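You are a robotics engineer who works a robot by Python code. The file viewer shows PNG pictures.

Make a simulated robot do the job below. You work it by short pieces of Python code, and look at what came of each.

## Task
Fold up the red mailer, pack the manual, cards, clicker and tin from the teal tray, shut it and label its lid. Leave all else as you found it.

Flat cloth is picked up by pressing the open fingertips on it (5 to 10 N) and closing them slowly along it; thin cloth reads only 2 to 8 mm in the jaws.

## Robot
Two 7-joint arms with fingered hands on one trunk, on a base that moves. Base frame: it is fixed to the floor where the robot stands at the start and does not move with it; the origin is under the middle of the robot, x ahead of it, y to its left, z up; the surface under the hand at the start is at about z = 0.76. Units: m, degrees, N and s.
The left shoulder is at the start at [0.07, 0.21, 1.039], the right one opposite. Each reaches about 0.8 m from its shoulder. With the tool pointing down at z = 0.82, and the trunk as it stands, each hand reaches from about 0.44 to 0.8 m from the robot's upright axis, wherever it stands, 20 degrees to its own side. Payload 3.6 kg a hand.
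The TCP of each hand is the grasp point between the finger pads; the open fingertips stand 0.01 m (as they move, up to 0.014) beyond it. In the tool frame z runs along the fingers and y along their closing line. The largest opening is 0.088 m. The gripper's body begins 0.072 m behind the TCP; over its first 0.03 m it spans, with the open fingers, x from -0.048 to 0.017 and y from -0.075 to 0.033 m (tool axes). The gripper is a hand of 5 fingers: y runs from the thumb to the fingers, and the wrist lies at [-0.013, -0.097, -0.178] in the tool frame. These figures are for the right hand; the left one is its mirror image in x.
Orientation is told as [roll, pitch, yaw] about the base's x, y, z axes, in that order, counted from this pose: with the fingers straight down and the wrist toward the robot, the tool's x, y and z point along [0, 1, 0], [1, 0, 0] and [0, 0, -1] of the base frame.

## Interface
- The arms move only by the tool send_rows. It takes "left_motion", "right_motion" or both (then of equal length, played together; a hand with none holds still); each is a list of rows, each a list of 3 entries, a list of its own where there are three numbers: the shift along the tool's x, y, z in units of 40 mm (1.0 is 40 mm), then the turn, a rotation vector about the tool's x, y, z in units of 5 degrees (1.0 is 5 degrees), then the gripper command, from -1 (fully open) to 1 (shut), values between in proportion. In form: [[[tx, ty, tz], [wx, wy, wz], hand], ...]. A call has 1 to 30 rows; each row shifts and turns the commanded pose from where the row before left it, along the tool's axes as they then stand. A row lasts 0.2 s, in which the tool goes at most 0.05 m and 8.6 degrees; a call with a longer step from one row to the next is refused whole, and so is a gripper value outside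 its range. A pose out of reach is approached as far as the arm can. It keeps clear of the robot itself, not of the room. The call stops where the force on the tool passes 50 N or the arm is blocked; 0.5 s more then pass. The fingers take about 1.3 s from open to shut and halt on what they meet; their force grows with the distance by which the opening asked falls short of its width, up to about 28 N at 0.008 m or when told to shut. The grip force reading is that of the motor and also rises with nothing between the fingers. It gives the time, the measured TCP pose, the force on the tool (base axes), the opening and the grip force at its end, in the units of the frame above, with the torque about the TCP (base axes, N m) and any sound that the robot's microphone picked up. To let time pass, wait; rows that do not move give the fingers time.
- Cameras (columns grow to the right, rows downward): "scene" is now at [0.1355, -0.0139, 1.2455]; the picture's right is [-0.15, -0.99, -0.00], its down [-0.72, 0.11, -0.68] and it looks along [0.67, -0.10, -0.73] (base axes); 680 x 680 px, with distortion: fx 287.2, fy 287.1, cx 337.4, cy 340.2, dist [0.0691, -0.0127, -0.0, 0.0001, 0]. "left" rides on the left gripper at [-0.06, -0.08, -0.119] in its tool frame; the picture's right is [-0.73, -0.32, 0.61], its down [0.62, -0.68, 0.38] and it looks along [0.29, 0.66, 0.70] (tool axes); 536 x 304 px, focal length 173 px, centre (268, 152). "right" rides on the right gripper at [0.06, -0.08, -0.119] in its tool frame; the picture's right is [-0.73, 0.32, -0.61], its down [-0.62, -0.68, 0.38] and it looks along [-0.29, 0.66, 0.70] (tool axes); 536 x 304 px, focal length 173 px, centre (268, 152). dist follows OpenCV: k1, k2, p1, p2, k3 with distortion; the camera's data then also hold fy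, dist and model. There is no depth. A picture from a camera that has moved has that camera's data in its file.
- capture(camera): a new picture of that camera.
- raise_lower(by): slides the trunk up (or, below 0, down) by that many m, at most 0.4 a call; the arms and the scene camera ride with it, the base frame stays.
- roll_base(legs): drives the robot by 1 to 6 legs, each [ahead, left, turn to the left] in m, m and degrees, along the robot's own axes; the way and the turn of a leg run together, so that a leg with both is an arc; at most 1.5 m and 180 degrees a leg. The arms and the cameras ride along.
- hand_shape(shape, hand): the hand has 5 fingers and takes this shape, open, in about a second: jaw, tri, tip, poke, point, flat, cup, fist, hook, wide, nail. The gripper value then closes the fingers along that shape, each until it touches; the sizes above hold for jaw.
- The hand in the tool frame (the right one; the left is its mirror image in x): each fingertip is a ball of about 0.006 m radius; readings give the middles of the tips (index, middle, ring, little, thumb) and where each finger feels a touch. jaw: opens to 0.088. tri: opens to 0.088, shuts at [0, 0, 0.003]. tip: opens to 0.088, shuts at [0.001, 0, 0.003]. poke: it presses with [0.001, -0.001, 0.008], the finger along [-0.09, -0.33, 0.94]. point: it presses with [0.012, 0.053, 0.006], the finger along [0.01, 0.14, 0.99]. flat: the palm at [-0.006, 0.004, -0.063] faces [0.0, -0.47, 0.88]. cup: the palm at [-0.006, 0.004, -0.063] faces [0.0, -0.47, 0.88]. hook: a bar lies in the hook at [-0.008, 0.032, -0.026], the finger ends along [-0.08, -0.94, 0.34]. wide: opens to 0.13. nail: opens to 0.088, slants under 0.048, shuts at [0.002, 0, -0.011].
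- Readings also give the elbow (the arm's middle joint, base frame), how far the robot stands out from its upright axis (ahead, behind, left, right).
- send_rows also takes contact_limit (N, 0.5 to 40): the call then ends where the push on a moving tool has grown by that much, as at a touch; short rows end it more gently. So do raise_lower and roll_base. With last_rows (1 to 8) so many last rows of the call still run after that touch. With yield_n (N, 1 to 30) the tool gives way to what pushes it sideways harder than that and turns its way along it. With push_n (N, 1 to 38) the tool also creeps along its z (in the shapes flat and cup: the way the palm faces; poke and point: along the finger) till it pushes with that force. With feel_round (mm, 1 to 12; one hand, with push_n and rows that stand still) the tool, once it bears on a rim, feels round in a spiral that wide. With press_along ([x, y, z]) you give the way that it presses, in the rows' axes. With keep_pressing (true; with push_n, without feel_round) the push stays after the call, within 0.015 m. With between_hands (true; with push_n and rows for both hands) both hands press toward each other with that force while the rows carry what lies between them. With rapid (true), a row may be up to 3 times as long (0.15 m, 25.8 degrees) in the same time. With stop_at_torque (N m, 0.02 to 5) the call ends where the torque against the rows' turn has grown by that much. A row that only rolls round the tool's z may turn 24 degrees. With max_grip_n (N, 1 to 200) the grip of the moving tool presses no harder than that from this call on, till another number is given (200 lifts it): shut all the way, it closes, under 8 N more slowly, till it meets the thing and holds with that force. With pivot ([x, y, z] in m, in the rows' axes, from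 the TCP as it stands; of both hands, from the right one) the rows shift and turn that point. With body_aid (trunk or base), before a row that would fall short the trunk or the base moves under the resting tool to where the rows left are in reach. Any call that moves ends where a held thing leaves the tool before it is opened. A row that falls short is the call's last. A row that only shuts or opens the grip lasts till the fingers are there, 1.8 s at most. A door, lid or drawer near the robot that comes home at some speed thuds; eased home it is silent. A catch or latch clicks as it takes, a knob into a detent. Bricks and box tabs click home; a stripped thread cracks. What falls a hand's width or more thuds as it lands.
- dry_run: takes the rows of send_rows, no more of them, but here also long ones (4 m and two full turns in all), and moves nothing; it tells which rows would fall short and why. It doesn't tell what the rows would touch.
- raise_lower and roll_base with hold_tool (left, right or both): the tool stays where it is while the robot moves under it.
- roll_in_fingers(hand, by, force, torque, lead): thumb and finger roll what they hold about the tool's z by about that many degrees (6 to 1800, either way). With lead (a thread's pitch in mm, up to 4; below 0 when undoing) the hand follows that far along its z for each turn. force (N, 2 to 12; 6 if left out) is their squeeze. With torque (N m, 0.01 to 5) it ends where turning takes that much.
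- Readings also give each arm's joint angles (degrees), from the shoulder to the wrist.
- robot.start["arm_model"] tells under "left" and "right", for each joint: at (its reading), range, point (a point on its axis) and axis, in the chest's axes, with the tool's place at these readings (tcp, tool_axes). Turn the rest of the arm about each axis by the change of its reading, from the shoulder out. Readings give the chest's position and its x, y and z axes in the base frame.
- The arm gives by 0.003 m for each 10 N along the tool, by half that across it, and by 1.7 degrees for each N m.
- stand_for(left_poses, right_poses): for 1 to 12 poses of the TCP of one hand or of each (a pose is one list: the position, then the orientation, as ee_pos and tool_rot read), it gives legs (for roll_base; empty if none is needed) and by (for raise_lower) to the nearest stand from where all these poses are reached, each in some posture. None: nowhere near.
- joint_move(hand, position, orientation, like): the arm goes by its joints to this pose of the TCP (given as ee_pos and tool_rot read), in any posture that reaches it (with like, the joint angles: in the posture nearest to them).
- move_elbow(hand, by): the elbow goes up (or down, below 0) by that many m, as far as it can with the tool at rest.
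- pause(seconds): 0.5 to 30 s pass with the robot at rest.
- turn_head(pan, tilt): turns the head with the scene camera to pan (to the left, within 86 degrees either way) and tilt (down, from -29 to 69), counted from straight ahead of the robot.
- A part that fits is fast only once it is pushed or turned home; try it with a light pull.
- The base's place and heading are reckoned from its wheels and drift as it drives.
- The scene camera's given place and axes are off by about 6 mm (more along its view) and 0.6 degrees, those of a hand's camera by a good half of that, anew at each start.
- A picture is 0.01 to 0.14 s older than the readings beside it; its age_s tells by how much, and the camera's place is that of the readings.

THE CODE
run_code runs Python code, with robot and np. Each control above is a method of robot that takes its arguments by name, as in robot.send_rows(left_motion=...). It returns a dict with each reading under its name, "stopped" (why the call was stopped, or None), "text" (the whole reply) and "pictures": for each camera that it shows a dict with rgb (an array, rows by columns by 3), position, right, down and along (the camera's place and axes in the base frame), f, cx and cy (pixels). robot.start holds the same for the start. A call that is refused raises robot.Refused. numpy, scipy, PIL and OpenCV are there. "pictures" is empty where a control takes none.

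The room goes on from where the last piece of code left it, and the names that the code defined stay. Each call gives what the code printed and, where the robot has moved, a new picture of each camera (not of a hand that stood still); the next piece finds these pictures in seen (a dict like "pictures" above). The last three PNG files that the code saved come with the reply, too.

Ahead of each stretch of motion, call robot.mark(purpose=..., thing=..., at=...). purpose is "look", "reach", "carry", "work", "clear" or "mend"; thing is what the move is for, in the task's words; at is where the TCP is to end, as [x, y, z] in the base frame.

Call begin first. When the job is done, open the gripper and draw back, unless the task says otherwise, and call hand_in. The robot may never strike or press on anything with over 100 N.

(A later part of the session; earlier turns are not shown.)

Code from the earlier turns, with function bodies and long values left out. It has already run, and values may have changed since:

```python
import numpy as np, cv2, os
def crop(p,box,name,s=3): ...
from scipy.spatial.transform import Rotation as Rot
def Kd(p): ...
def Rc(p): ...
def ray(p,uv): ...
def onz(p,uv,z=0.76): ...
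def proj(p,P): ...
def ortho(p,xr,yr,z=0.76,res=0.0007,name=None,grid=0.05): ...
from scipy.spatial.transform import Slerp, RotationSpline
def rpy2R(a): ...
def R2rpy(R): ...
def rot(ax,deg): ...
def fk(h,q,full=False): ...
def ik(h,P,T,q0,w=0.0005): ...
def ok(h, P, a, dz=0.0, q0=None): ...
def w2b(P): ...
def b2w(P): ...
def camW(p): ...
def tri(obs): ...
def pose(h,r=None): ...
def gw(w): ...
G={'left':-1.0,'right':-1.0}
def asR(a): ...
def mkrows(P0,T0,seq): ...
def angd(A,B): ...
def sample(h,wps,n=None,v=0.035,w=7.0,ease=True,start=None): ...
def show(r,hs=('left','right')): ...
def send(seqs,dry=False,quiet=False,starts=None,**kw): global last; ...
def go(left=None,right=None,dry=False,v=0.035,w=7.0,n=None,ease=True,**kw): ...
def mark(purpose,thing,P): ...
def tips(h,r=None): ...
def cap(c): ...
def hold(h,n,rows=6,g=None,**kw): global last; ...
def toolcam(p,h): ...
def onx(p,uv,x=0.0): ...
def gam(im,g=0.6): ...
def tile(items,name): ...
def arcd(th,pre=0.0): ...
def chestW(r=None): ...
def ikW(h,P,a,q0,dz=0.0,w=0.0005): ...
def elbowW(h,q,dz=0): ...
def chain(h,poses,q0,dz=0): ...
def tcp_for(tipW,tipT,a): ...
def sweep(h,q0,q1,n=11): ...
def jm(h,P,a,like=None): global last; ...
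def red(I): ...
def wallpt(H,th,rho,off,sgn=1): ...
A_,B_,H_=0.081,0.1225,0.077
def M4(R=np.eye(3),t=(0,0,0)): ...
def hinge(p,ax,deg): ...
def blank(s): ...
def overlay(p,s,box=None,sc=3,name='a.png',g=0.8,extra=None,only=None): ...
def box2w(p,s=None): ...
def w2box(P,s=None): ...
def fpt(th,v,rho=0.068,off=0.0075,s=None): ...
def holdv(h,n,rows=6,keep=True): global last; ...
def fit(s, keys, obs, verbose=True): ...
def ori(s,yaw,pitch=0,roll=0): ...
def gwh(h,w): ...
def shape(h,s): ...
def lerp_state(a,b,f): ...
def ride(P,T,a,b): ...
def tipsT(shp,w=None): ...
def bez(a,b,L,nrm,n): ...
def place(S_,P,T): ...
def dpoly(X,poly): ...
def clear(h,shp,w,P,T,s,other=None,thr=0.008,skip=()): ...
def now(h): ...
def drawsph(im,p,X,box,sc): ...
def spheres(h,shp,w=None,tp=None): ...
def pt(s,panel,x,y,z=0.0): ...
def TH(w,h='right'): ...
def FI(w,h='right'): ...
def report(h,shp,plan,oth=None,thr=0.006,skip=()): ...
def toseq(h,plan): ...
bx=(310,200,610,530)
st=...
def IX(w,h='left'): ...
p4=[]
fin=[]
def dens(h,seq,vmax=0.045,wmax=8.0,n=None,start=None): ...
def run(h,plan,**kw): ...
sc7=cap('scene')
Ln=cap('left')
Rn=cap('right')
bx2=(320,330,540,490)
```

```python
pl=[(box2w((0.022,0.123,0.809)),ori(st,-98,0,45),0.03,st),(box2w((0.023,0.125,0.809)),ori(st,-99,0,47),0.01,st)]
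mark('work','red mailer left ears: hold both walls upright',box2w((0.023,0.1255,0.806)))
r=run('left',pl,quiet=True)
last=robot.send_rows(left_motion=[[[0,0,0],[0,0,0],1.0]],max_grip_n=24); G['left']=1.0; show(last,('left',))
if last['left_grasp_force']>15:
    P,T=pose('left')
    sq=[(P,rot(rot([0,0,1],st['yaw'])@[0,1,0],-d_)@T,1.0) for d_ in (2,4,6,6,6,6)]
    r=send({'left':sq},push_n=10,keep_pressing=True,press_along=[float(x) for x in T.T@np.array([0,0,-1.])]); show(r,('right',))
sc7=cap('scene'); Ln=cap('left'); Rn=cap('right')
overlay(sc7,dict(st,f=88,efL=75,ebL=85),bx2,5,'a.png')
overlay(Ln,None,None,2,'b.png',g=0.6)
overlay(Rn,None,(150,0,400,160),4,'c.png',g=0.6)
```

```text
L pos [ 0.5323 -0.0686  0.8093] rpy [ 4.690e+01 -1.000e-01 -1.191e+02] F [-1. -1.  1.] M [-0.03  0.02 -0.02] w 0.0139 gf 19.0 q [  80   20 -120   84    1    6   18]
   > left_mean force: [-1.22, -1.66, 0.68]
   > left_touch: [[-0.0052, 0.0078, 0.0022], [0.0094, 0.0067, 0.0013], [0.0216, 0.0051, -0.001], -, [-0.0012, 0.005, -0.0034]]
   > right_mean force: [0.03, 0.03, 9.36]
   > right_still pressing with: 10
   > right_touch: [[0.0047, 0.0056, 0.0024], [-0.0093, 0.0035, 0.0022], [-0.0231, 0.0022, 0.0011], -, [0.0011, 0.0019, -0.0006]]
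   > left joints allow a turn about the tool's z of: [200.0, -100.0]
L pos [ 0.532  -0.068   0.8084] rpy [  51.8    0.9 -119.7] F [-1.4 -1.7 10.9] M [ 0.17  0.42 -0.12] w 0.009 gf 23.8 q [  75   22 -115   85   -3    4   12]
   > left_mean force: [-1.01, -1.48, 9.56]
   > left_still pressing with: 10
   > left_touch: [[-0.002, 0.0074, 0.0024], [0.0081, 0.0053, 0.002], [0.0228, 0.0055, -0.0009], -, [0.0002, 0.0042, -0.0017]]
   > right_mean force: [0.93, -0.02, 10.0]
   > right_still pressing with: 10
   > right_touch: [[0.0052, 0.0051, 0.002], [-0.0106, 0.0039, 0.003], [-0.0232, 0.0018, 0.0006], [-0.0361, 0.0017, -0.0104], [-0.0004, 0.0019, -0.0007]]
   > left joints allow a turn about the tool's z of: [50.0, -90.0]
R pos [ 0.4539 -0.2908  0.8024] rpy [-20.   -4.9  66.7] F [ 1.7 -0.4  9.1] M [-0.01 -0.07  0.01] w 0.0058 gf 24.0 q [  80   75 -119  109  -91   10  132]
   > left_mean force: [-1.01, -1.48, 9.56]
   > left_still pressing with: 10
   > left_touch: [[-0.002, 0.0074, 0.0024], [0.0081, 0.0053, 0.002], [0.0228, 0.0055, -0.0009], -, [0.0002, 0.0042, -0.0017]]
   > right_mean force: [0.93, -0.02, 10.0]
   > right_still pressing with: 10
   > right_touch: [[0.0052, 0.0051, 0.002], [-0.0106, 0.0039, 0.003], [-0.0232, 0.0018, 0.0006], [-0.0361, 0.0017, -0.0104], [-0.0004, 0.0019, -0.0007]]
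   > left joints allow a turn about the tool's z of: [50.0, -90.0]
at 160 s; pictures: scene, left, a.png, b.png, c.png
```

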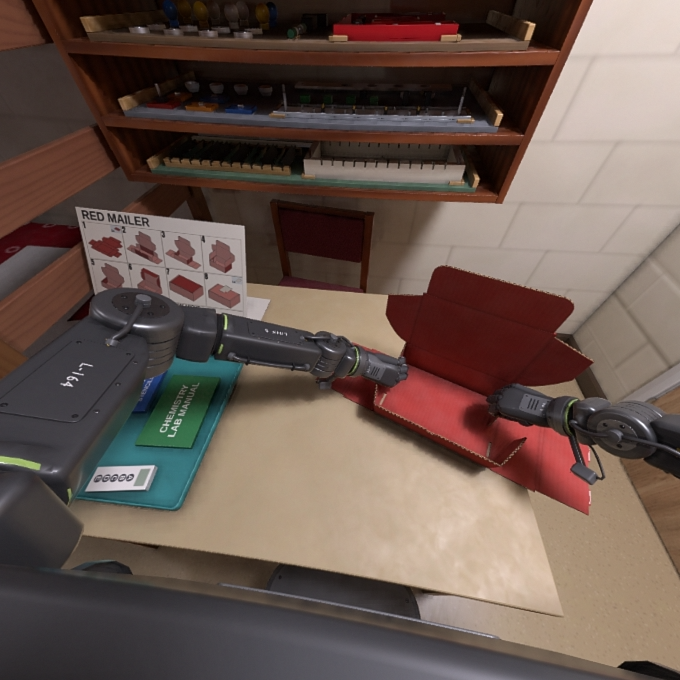

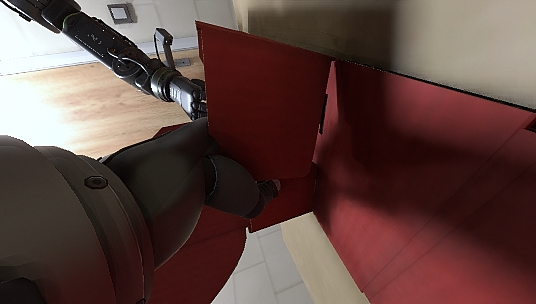

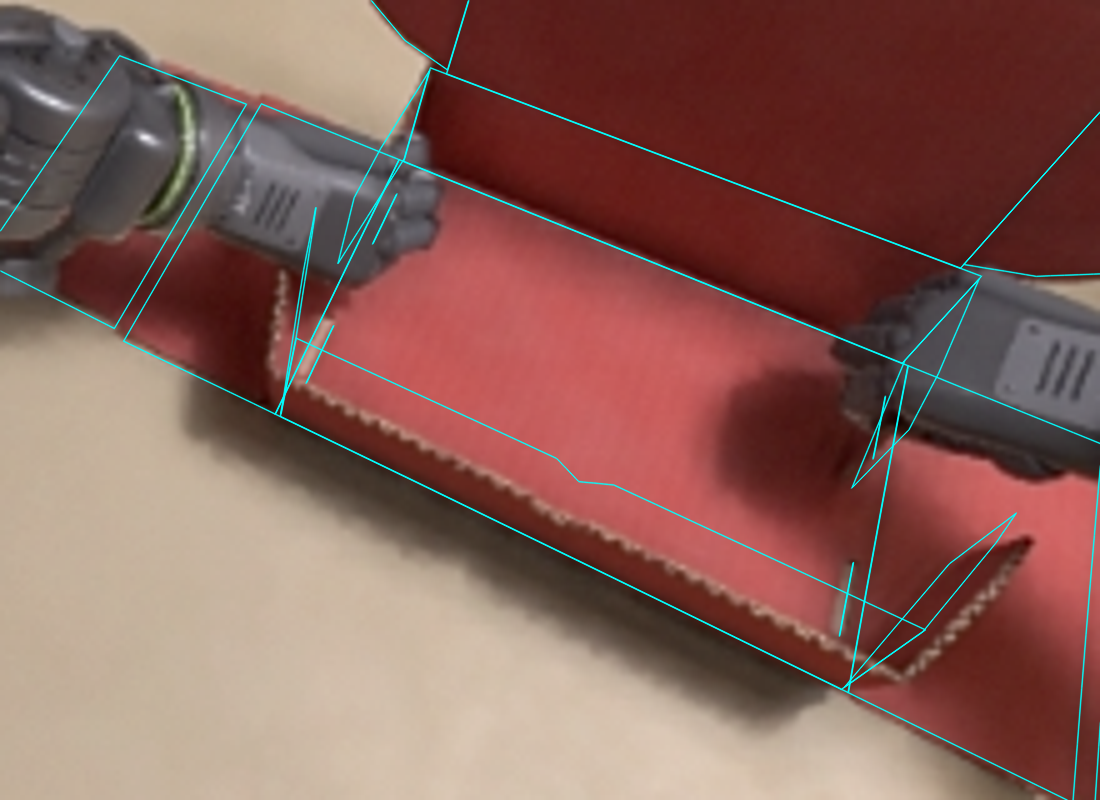

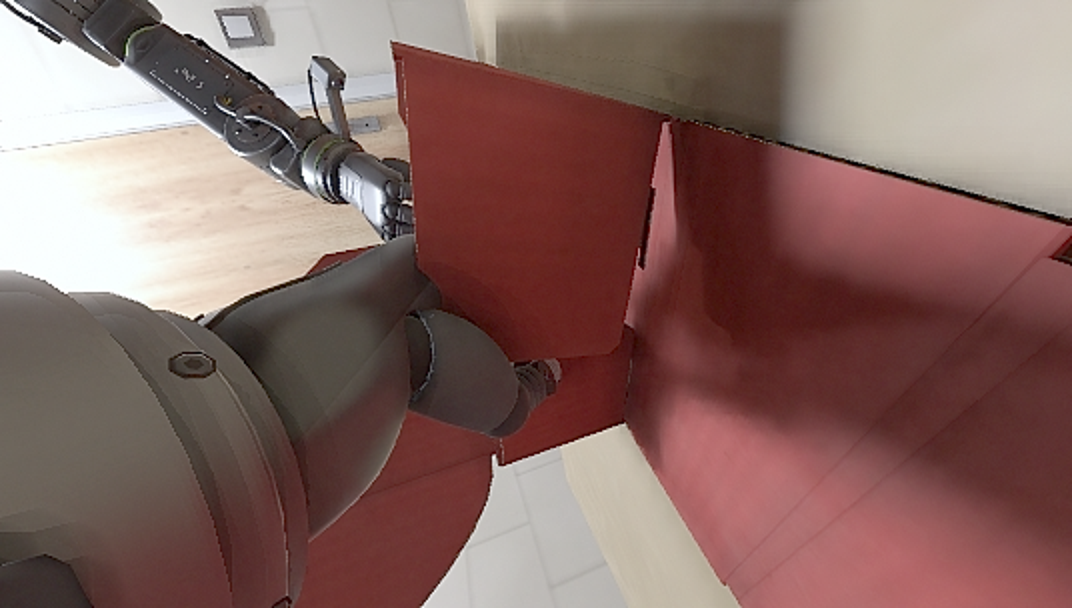

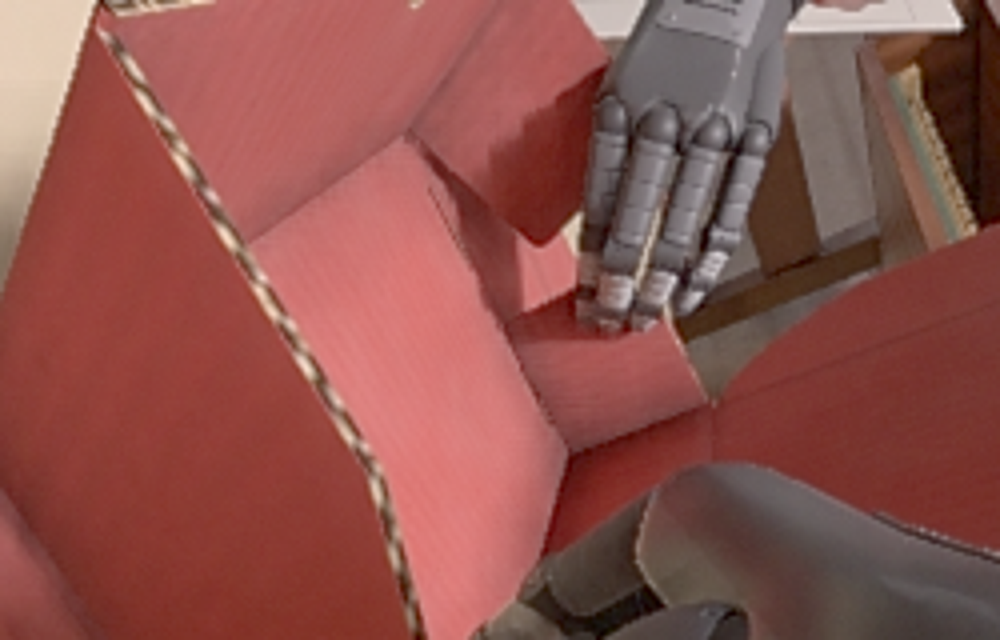

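```python
import inspect
print(st)
p=cap('scene')
from PIL import Image
Image.fromarray(p['rgb']).resize((1360,1360),Image.LANCZOS).save('a.png')
pl=cap('left'); pr=cap('right')
Image.fromarray(np.vstack([pl['rgb'],pr['rgb']])).resize((1072,1216),Image.LANCZOS).save('b.png')
```

```text
{'x': 0.468, 'y': -0.1765, 'yaw': -20.2, 'f': 77, 'efR': 68, 'ebR': 98, 'b': 90, 'lid': 0, 'ebL': 103, 'efL': 70}
at 160 s; pictures: a.png, b.png
```

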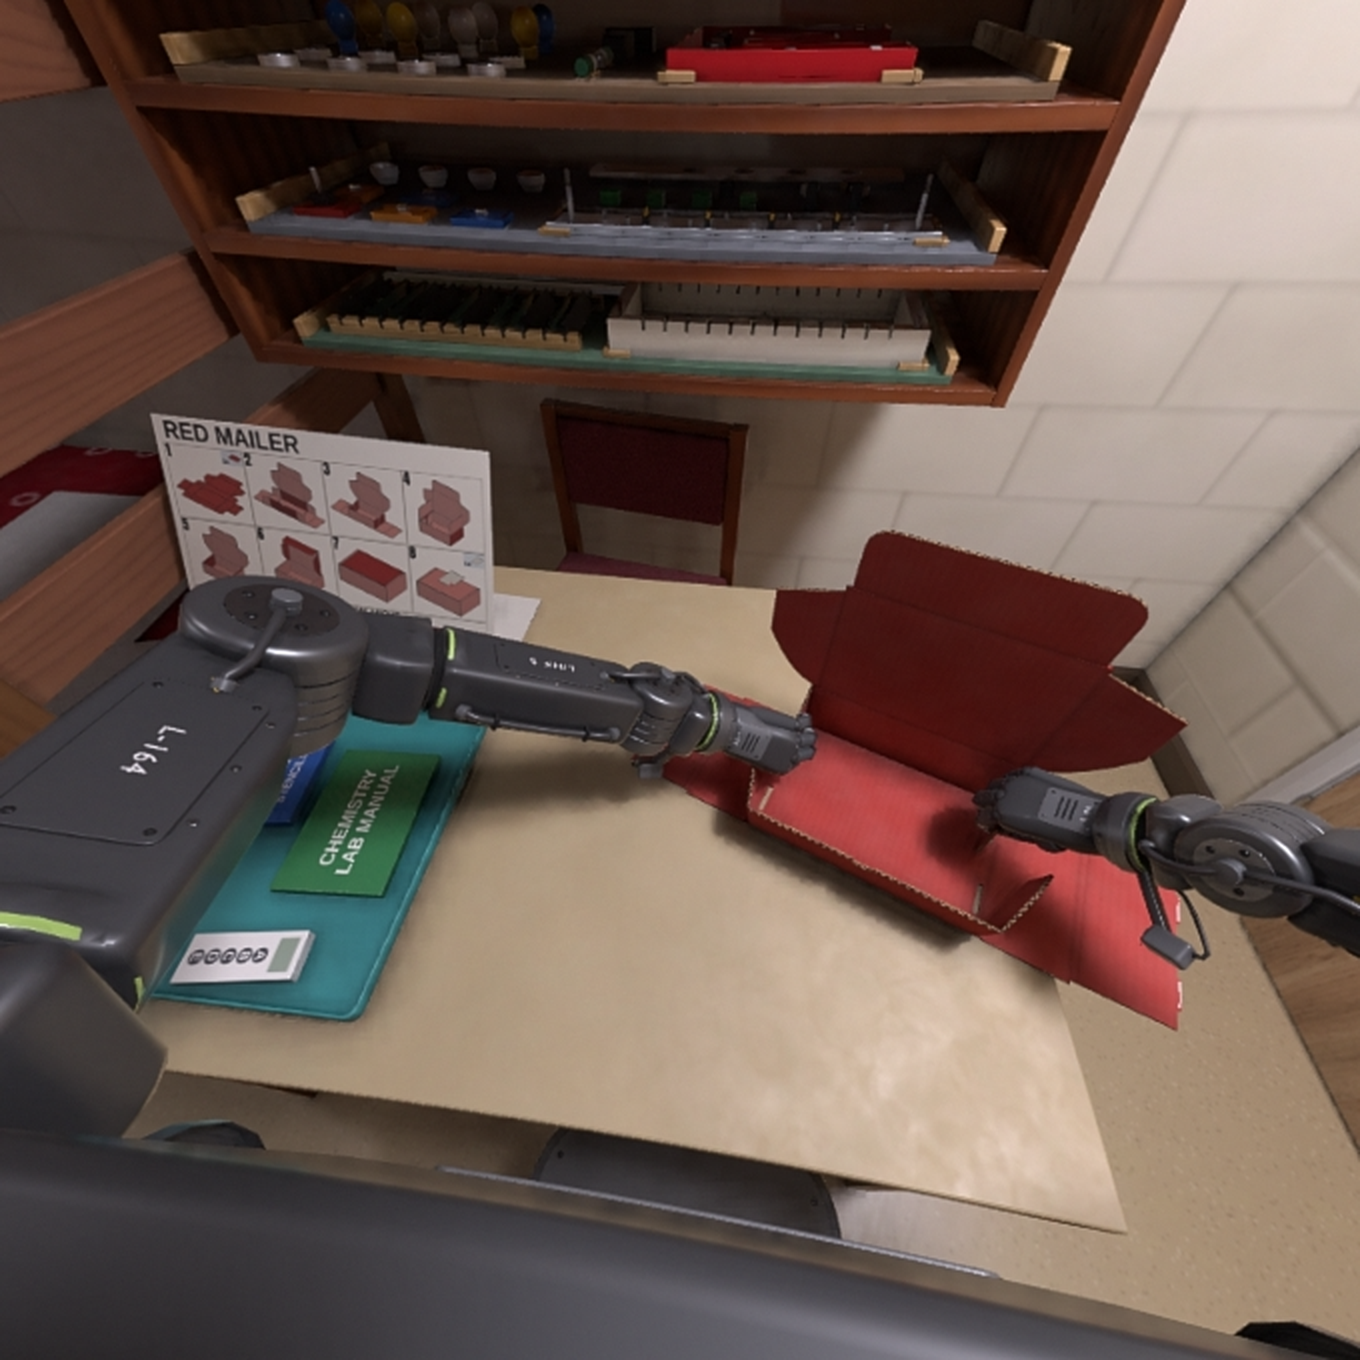

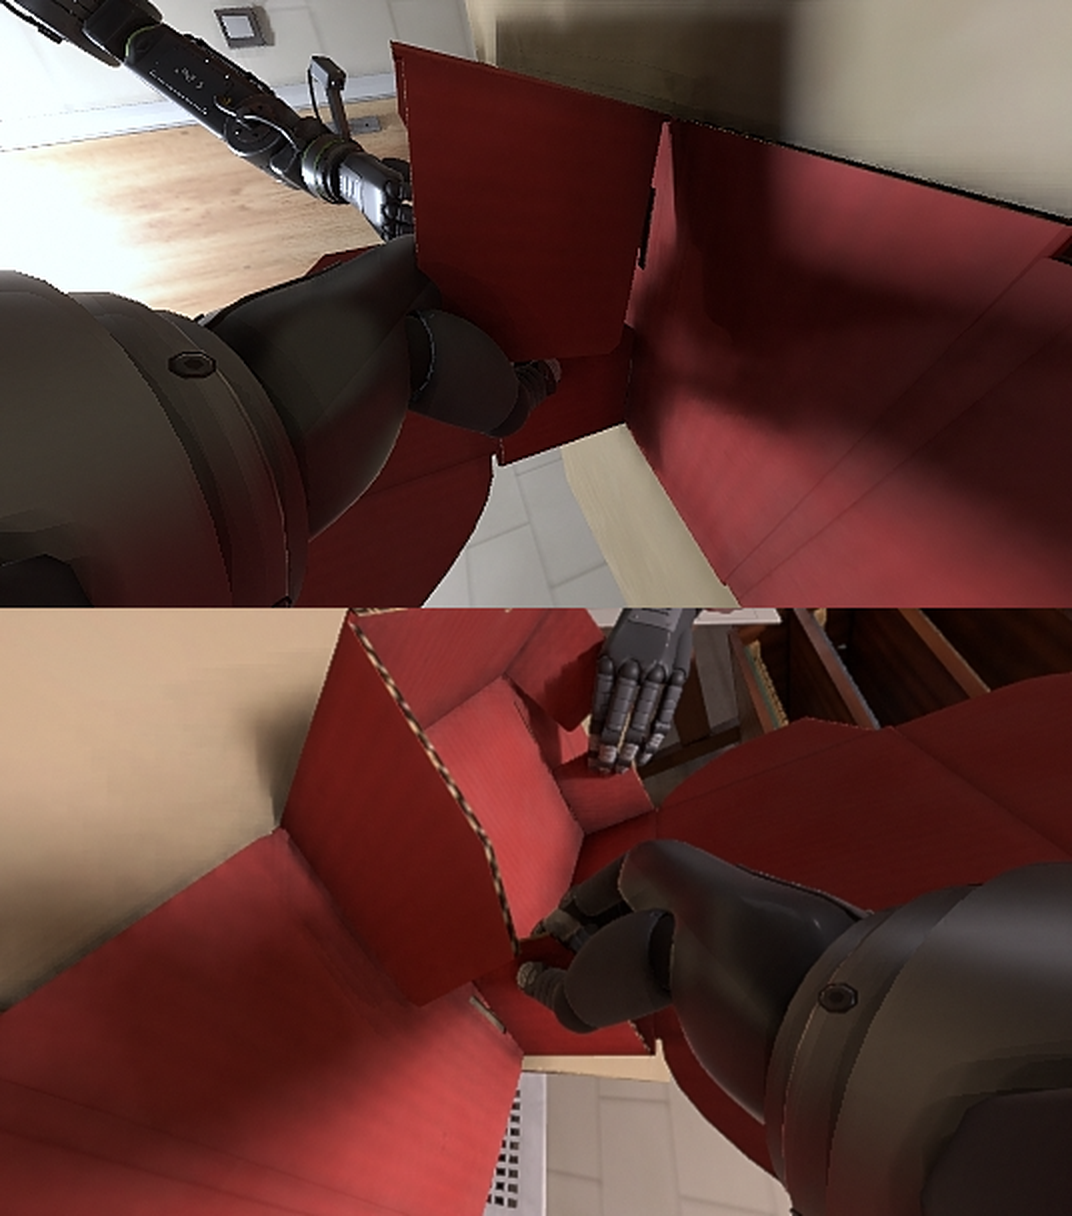

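```python
st.update(f=75,efR=68,ebR=98,ebL=90,efL=68)
overlay(p,st,bx,3.3,'a.png')
a=overlay(pl,st,None,2,None); b=overlay(pr,st,None,2,None)
Image.fromarray(np.vstack([a,b])).save('b.png')
for h in('left','right'):
    P,T=pose(h); print(h,np.round(w2box(P,st),4),np.round(R2rpy(T),1))
print(last['text'])
```

```text
left [0.0226 0.1239 0.8084] [  51.8    0.9 -119.7]
right [ 0.0263 -0.1122  0.8024] [-20.   -4.9  66.7]
t: 159.8
left_ee_pos: [0.5733, -0.2608, 0.8084]
left_tool_rot: [51.8, 0.9, -112.2]
left_force: [-1.2, -1.9, 10.9]
left_mean force: [-1.01, -1.48, 9.56]
left_still pressing with: 10
left_torque: [0.11, 0.44, -0.12]
left_width: 0.009
left_grasp_force: 23.8
left_shape: jaw
left_fingertips: [[-0.002, 0.0101, 0.0027], [0.0092, 0.0103, 0.0015], [0.0229, 0.0097, 0.0005], [0.0355, 0.0063, -0.0098], [-0.0004, 0.001, -0.0016]]
left_touch: [[-0.002, 0.0074, 0.0024], [0.0081, 0.0053, 0.002], [0.0228, 0.0055, -0.0009], -, [0.0002, 0.0042, -0.0017]]
left_joint angles: [75.1, 22.2, -114.7, 84.6, -2.9, 3.5, 12.5]
left_elbow: [0.3414, 0.0778, 1.0846]
right_ee_pos: [0.525, -0.4919, 0.8024]
right_tool_rot: [-20.0, -4.9, 74.2]
right_force: [1.7, -0.2, 9.1]
right_mean force: [0.93, -0.02, 10.0]
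right_still pressing with: 10
right_torque: [0.0, -0.07, 0.01]
right_width: 0.0058
right_grasp_force: 24.0
right_shape: wide
right_fingertips: [[0.0051, 0.0084, 0.0016], [-0.0102, 0.0078, 0.003], [-0.0237, 0.0061, 0.0015], [-0.0371, 0.0062, -0.0101], [0.0005, -0.0011, -0.001]]
right_touch: [[0.0052, 0.0051, 0.002], [-0.0106, 0.0039, 0.003], [-0.0232, 0.0018, 0.0006], [-0.0361, 0.0017, -0.0104], [-0.0004, 0.0019, -0.0007]]
right_joint angles: [80.4, 75.1, -119.2, 109.2, -90.6, 9.8, 132.3]
right_elbow: [0.2679, -0.74, 1.1426]
left joints allow a turn about the tool's z of: [50.0, -90.0]
trunk travel left (down, up): [-0.709, 0.231]
robot x, y, heading: [0.0371, -0.2628, 7.5]
stands out: [0.551, 0.267, 0.376, 0.57]
chest position: [0.0361, -0.2652, 1.1715]
chest axes: [[0.9913, 0.1318, -0.0004], [-0.1318, 0.9913, 0.0006], [0.0005, -0.0006, 1.0]]
head pan, tilt: [7.9, 50.1]
at 160 s; pictures: a.png, b.png
```

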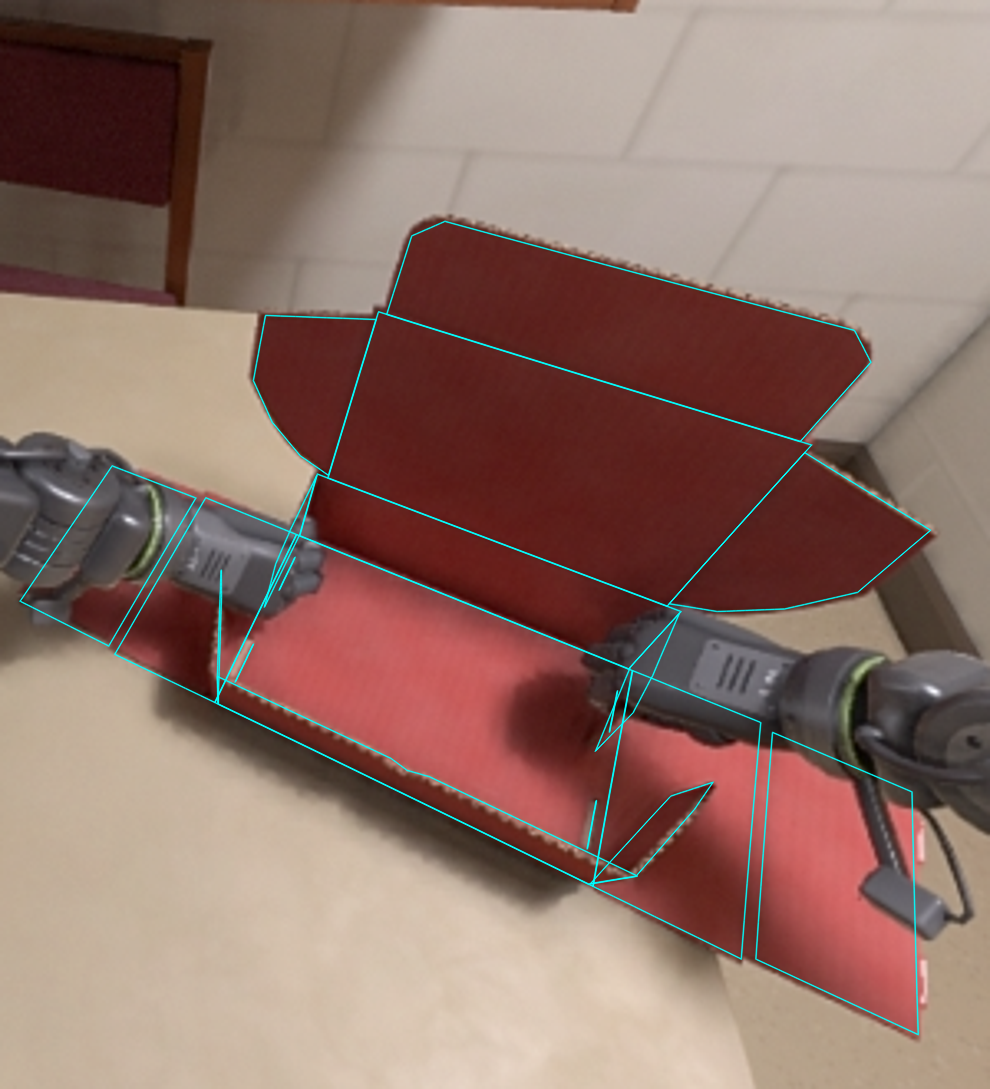

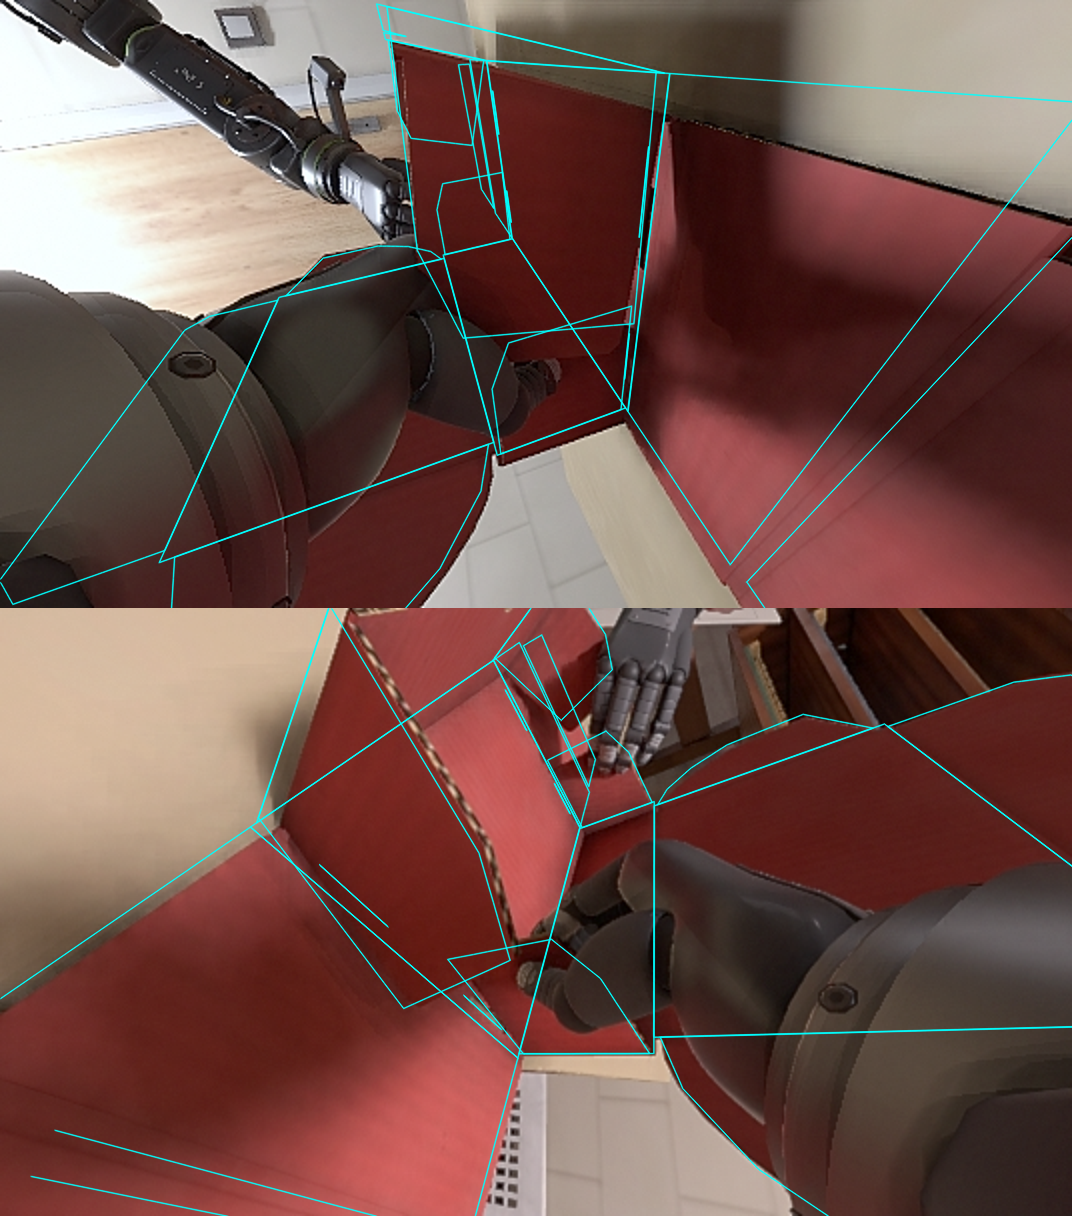

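```python
P,T=pose('left')
vax=rot([0,0,1],st['yaw'])@np.array([0,1.,0])
seq=[(P,rot(vax,-a)@T,1.0) for a in (1.5,3,4.5,6,7.5,7.5,7.5)]
print(clear('left','jaw',0.008,P,seq[-1][1],dict(st,f=88),thr=0.01))
send({'left':seq},dry=True)
mark('work','red mailer front wall',P)
dn=[float(x) for x in T.T@np.array([0,0,-1.])]
r=send({'left':seq},push_n=20,keep_pressing=True,press_along=dn)
show(r,('right',))
p=cap('scene'); pl=cap('left'); pr=cap('right')
overlay(p,st,bx,3.3,'a.png')
a=overlay(pl,st,None,2,None); b=overlay(pr,st,None,2,None)
Image.fromarray(np.vstack([a,b])).save('b.png')
```

```text
['efL:palm -4', 'ebL:f0_8 -1']
every row is in reach
left fingertips at the last pose, as now bent (base frame): [[0.572, -0.27, 0.801], [0.576, -0.272, 0.811], [0.581, -0.274, 0.824], [0.58, -0.272, 0.84], [0.572, -0.261, 0.805]]
L pos [ 0.5319 -0.0667  0.8099] rpy [  56.7    2.4 -119. ] F [ 0.7 -4.3 25.6] M [1.08 1.9  0.01] w 0.0076 gf 23.7 q [  71   24 -110   86   -7    1    8]
   > left_mean force: [2.3, -4.04, 25.89]
   > left_still pressing with: 20
   > left_touch: [[-0.0065, 0.0073, 0.0027], [0.0088, 0.0055, 0.002], [0.0217, 0.0038, -0.0009], -, [-0.0019, 0.0036, -0.0021]]
   > right_mean force: [0.4, 0.51, 11.01]
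   > right_still pressing with: 10
   > right_touch: [[0.005, 0.0048, 0.0019], [-0.0103, 0.0039, 0.0016], [-0.0229, 0.0015, 0.0005], [-0.0376, 0.0014, -0.0099], [0.0001, 0.0018, -0.0002]]
   > left joints allow a turn about the tool's z of: [50.0, -100.0]
R pos [ 0.4537 -0.2905  0.8025] rpy [-20.   -4.9  66.7] F [0.5 0.1 9.4] M [ 0.   -0.05  0.06] w 0.0059 gf 24.7 q [  80   75 -119  109  -90   10  132]
   > left_mean force: [2.3, -4.04, 25.89]
   > left_still pressing with: 20
   > left_touch: [[-0.0065, 0.0073, 0.0027], [0.0088, 0.0055, 0.002], [0.0217, 0.0038, -0.0009], -, [-0.0019, 0.0036, -0.0021]]
   > right_mean force: [0.4, 0.51, 11.01]
   > right_still pressing with: 10
   > right_touch: [[0.005, 0.0048, 0.0019], [-0.0103, 0.0039, 0.0016], [-0.0229, 0.0015, 0.0005], [-0.0376, 0.0014, -0.0099], [0.0001, 0.0018, -0.0002]]
   > left joints allow a turn about the tool's z of: [50.0, -100.0]
at 162 s; pictures: scene, left, a.png, b.png
```

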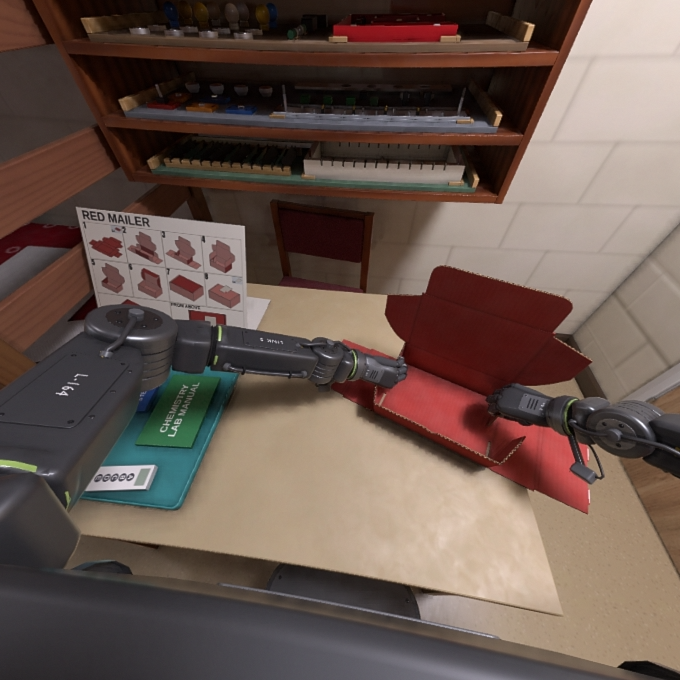

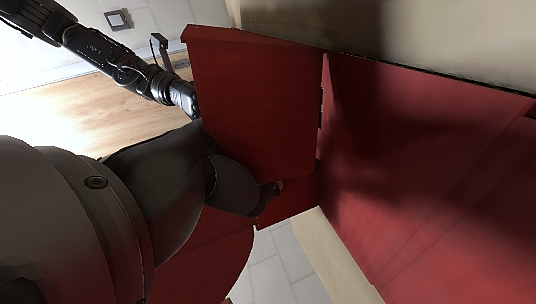

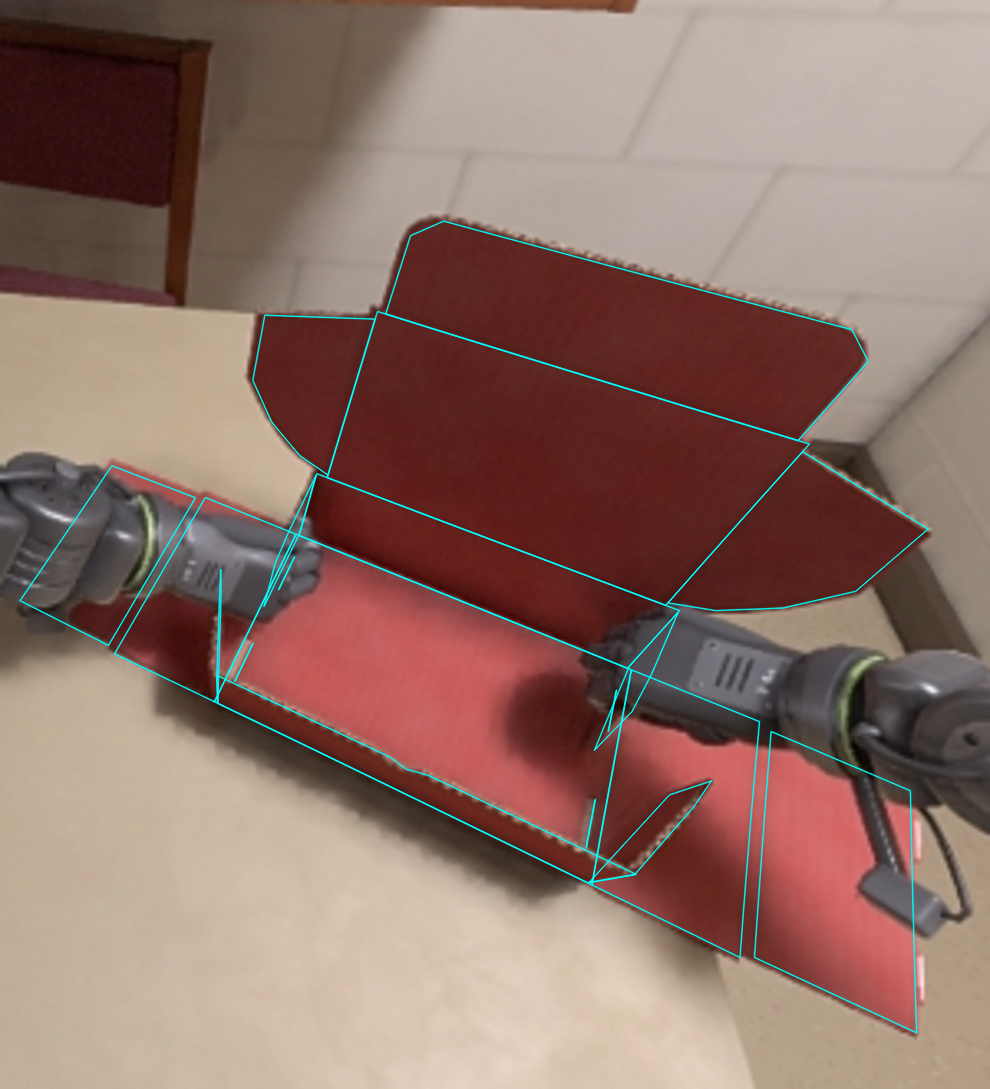

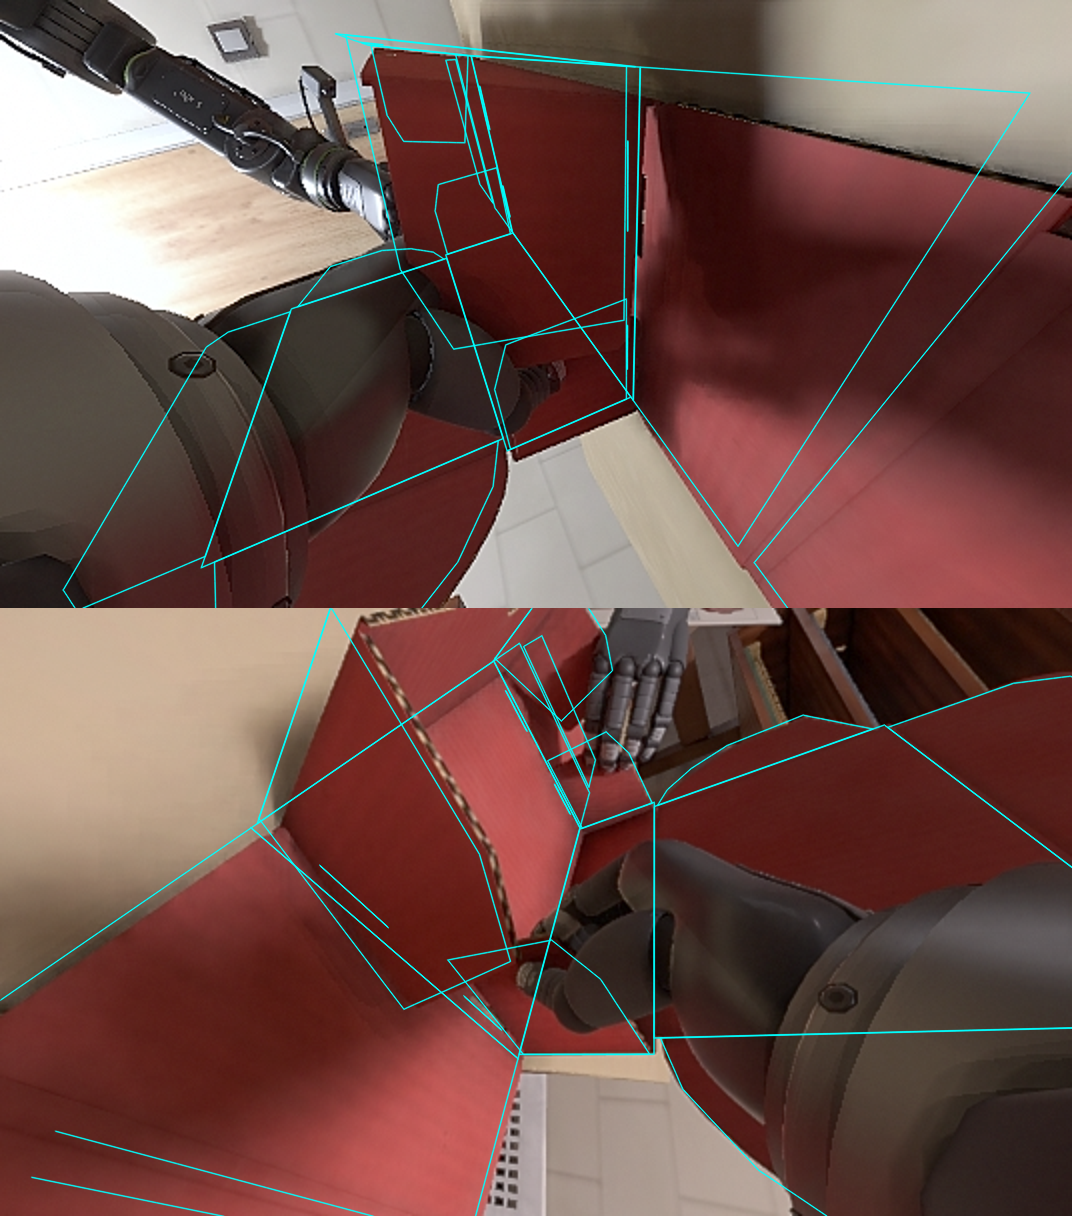

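```python
obsL=(pl,np.array([0,0,536,304]),2,[('base',0,650,104),('base',3,638,412),('b',1,515,460),('f',1,373,48)])
obsR=(pr,np.array([0,0,536,304]),2,[('base',1,285,220),('base',2,521,448),('b',2,655,446),('base',3,583,225),('b',1,657,202),('base',0,508,70),('f',5,362,14),('efR',1,415,397),('efR',2,517,342)])
s1=fit(st,['x','y','yaw','f','b','efR'],[obsL,obsR])
s2=fit(st,['x','y','z','yaw','f','b','efR'],[obsR])
s3=fit(st,['x','y','z','yaw','f'],[obsL])
a=overlay(pl,s1,None,2,None); b=overlay(pr,s1,None,2,None)
Image.fromarray(np.vstack([a,b])).save('b.png')
overlay(p,s1,bx,3.3,'a.png')
```

```text
{'x': 0.4778, 'y': -0.1744, 'yaw': -20.7832, 'f': 71.1289, 'efR': 64.3453, 'ebR': 98, 'b': 90.4752, 'lid': 0, 'ebL': 90, 'efL': 68} res [  0.5   1.9  -0.6   1.7  -1.2   2.8 -11.    5.3   0.    3.4   2.4   0.
   1.3  -1.6   0.5  -0.3  -0.1  -1.2  -2.9  -3.1  -1.5  -5.    2.2   2.7
   1.7   2.2]
{'x': 0.4791, 'y': -0.1741, 'yaw': -21.7361, 'f': 72.4328, 'efR': 65.5719, 'ebR': 98, 'b': 89.3668, 'lid': 0, 'ebL': 90, 'efL': 68, 'z': 0.7594} res [-0.4  1.7  0.4  0.2 -0.6 -0.7  0.2  1.4 -0.5  1.3 -2.5 -0.7  1.2 -1.1
  0.5 -0.2 -0.5  0.1]
{'x': 0.4796, 'y': -0.18, 'yaw': -19.4941, 'f': 69.5834, 'efR': 68, 'ebR': 98, 'b': 90, 'lid': 0, 'ebL': 90, 'efL': 68, 'z': 0.7576} res [-0.2  0.6  1.  -1.   1.6 -0.2 -0.9  0.1]
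at 162 s; pictures: b.png, a.png
```

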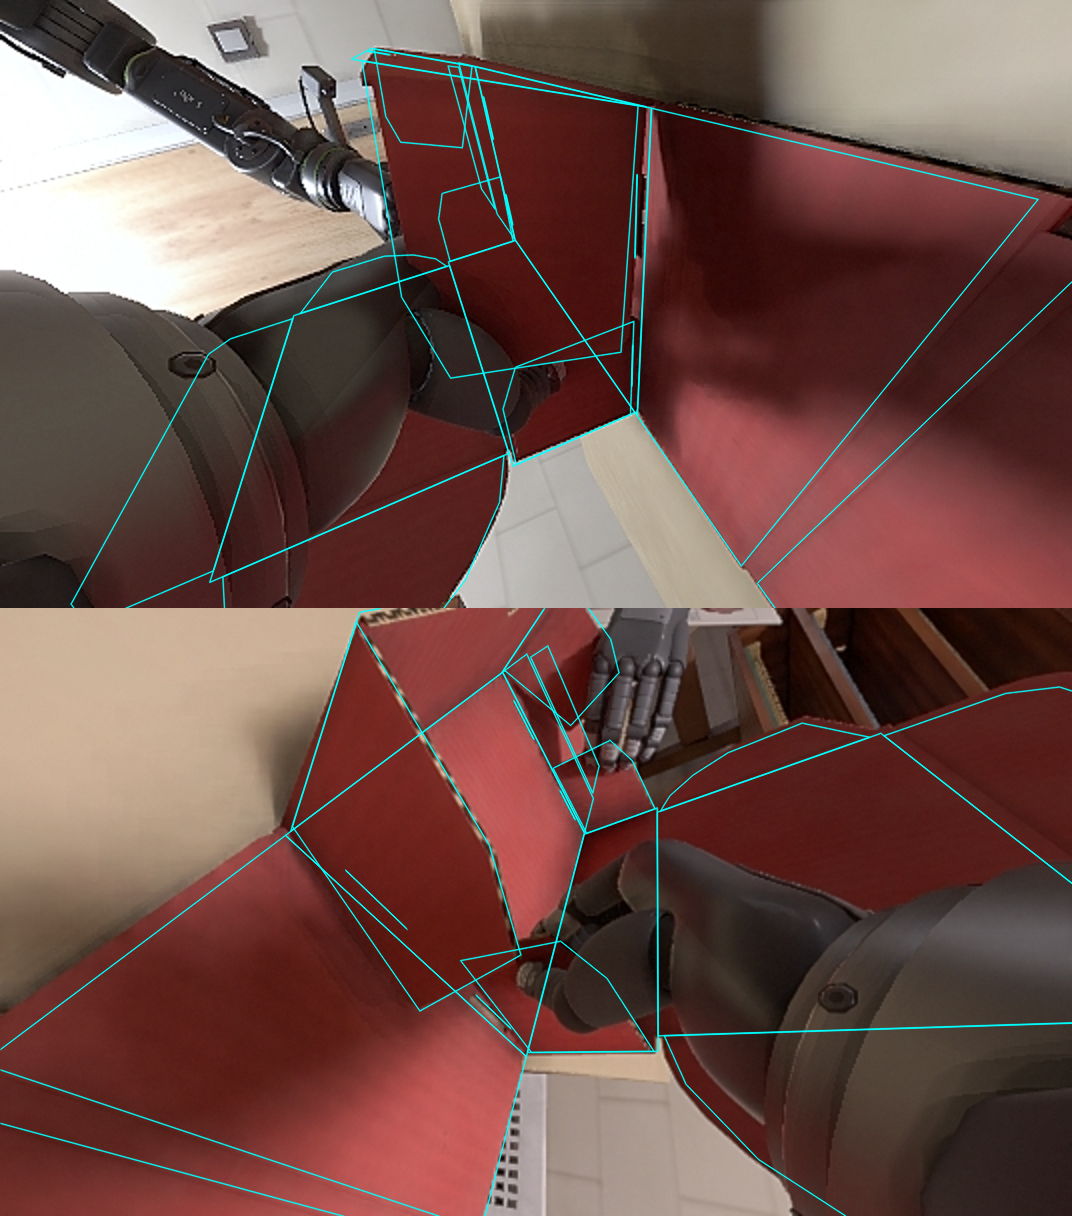

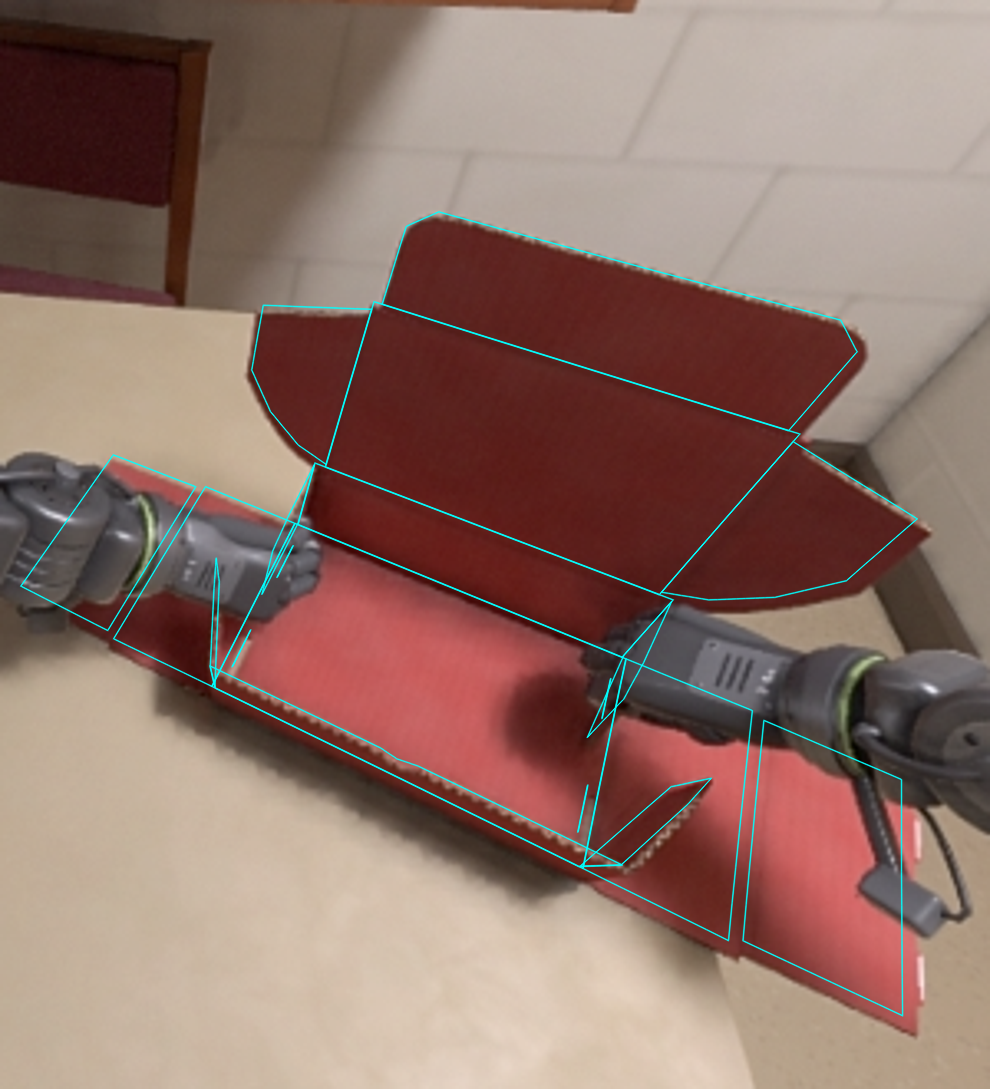

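```python
st=dict(x=0.479,y=-0.1762,yaw=-20.7,b=90,f=72,efR=65,ebR=98,ebL=90,efL=68,lid=0)
for h in('left','right'):
    P,T=pose(h); print(h,np.round(w2box(P,st),4),[np.round(w2box(P+T@np.array(t),st),4) for t in last[h+'_touch'] if t is not None and len(np.atleast_1d(t))==3])
P0,T0=pose('right')
Rb=rot([0,0,1],st['yaw'])
print(np.round(R2rpy(Rb.T@T0),1))
vax=Rb@np.array([0,1.,0])
def B(u,v,z): return box2w([u,v,z],st)
sA=dict(st,ebR=75); sB=dict(st,ebR=62); sC=dict(st,ebR=62,efR=90)
Pp=pt(sC,'efR',-A_-0.050,-0.120-0.052); print(w2box(Pp,st))
Ta=rot(vax,-10)@ori(st,88,-20,0)
plan=[(P0+Rb@np.array([0,-0.008,0.006]),T0,0.04,sA),
      (B(-0.005,-0.130,0.814),ori(st,88,-20,0),0.065,sB),
      (B(-0.030,-0.130,0.820),Ta,0.065,sB),
      (B(-0.046,-0.128,0.823),Ta,0.05,dict(sB,efR=70)),
      (Pp,Ta,0.003,sC)]
report('right','wide',plan,now('left'),thr=0.008)
run('right',plan,dry=True)
```

```text
left [0.0108 0.1211 0.8099] [array([0.0085, 0.1144, 0.8027]), array([0.0164, 0.1145, 0.8159]), array([0.0212, 0.115 , 0.8284]), array([0.0075, 0.118 , 0.8093])]
right [ 0.0167 -0.1159  0.8025] [array([ 0.0129, -0.1106,  0.7994]), array([ 0.0271, -0.1126,  0.8048]), array([ 0.0384, -0.116 ,  0.81  ]), array([ 0.0486, -0.1178,  0.8247]), array([ 0.0166, -0.1141,  0.8028])]
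[-20.   -4.9  87.4]
[-0.04699591 -0.12        0.82512171]
[ 0.017 -0.124  0.808] [-20.  -5.  67.] 0.04 ['ebR:th_10 5']
[-0.005 -0.13   0.814] [  0. -20.  67.] 0.065 []
[-0.03 -0.13  0.82] [-11. -20.  71.] 0.065 ['efR:th_10 7']
[-0.046 -0.128  0.823] [-11. -20.  71.] 0.05 []
[-0.047 -0.12   0.825] [-11. -20.  71.] 0.003 ['efR:th_10 -1']
every row is in reach
right fingertips at the last pose, as now bent (base frame): [[0.459, -0.472, 0.822], [0.474, -0.475, 0.823], [0.485, -0.481, 0.827], [0.496, -0.487, 0.84], [0.46, -0.482, 0.822]]
at 162 s; pictures: scene
```

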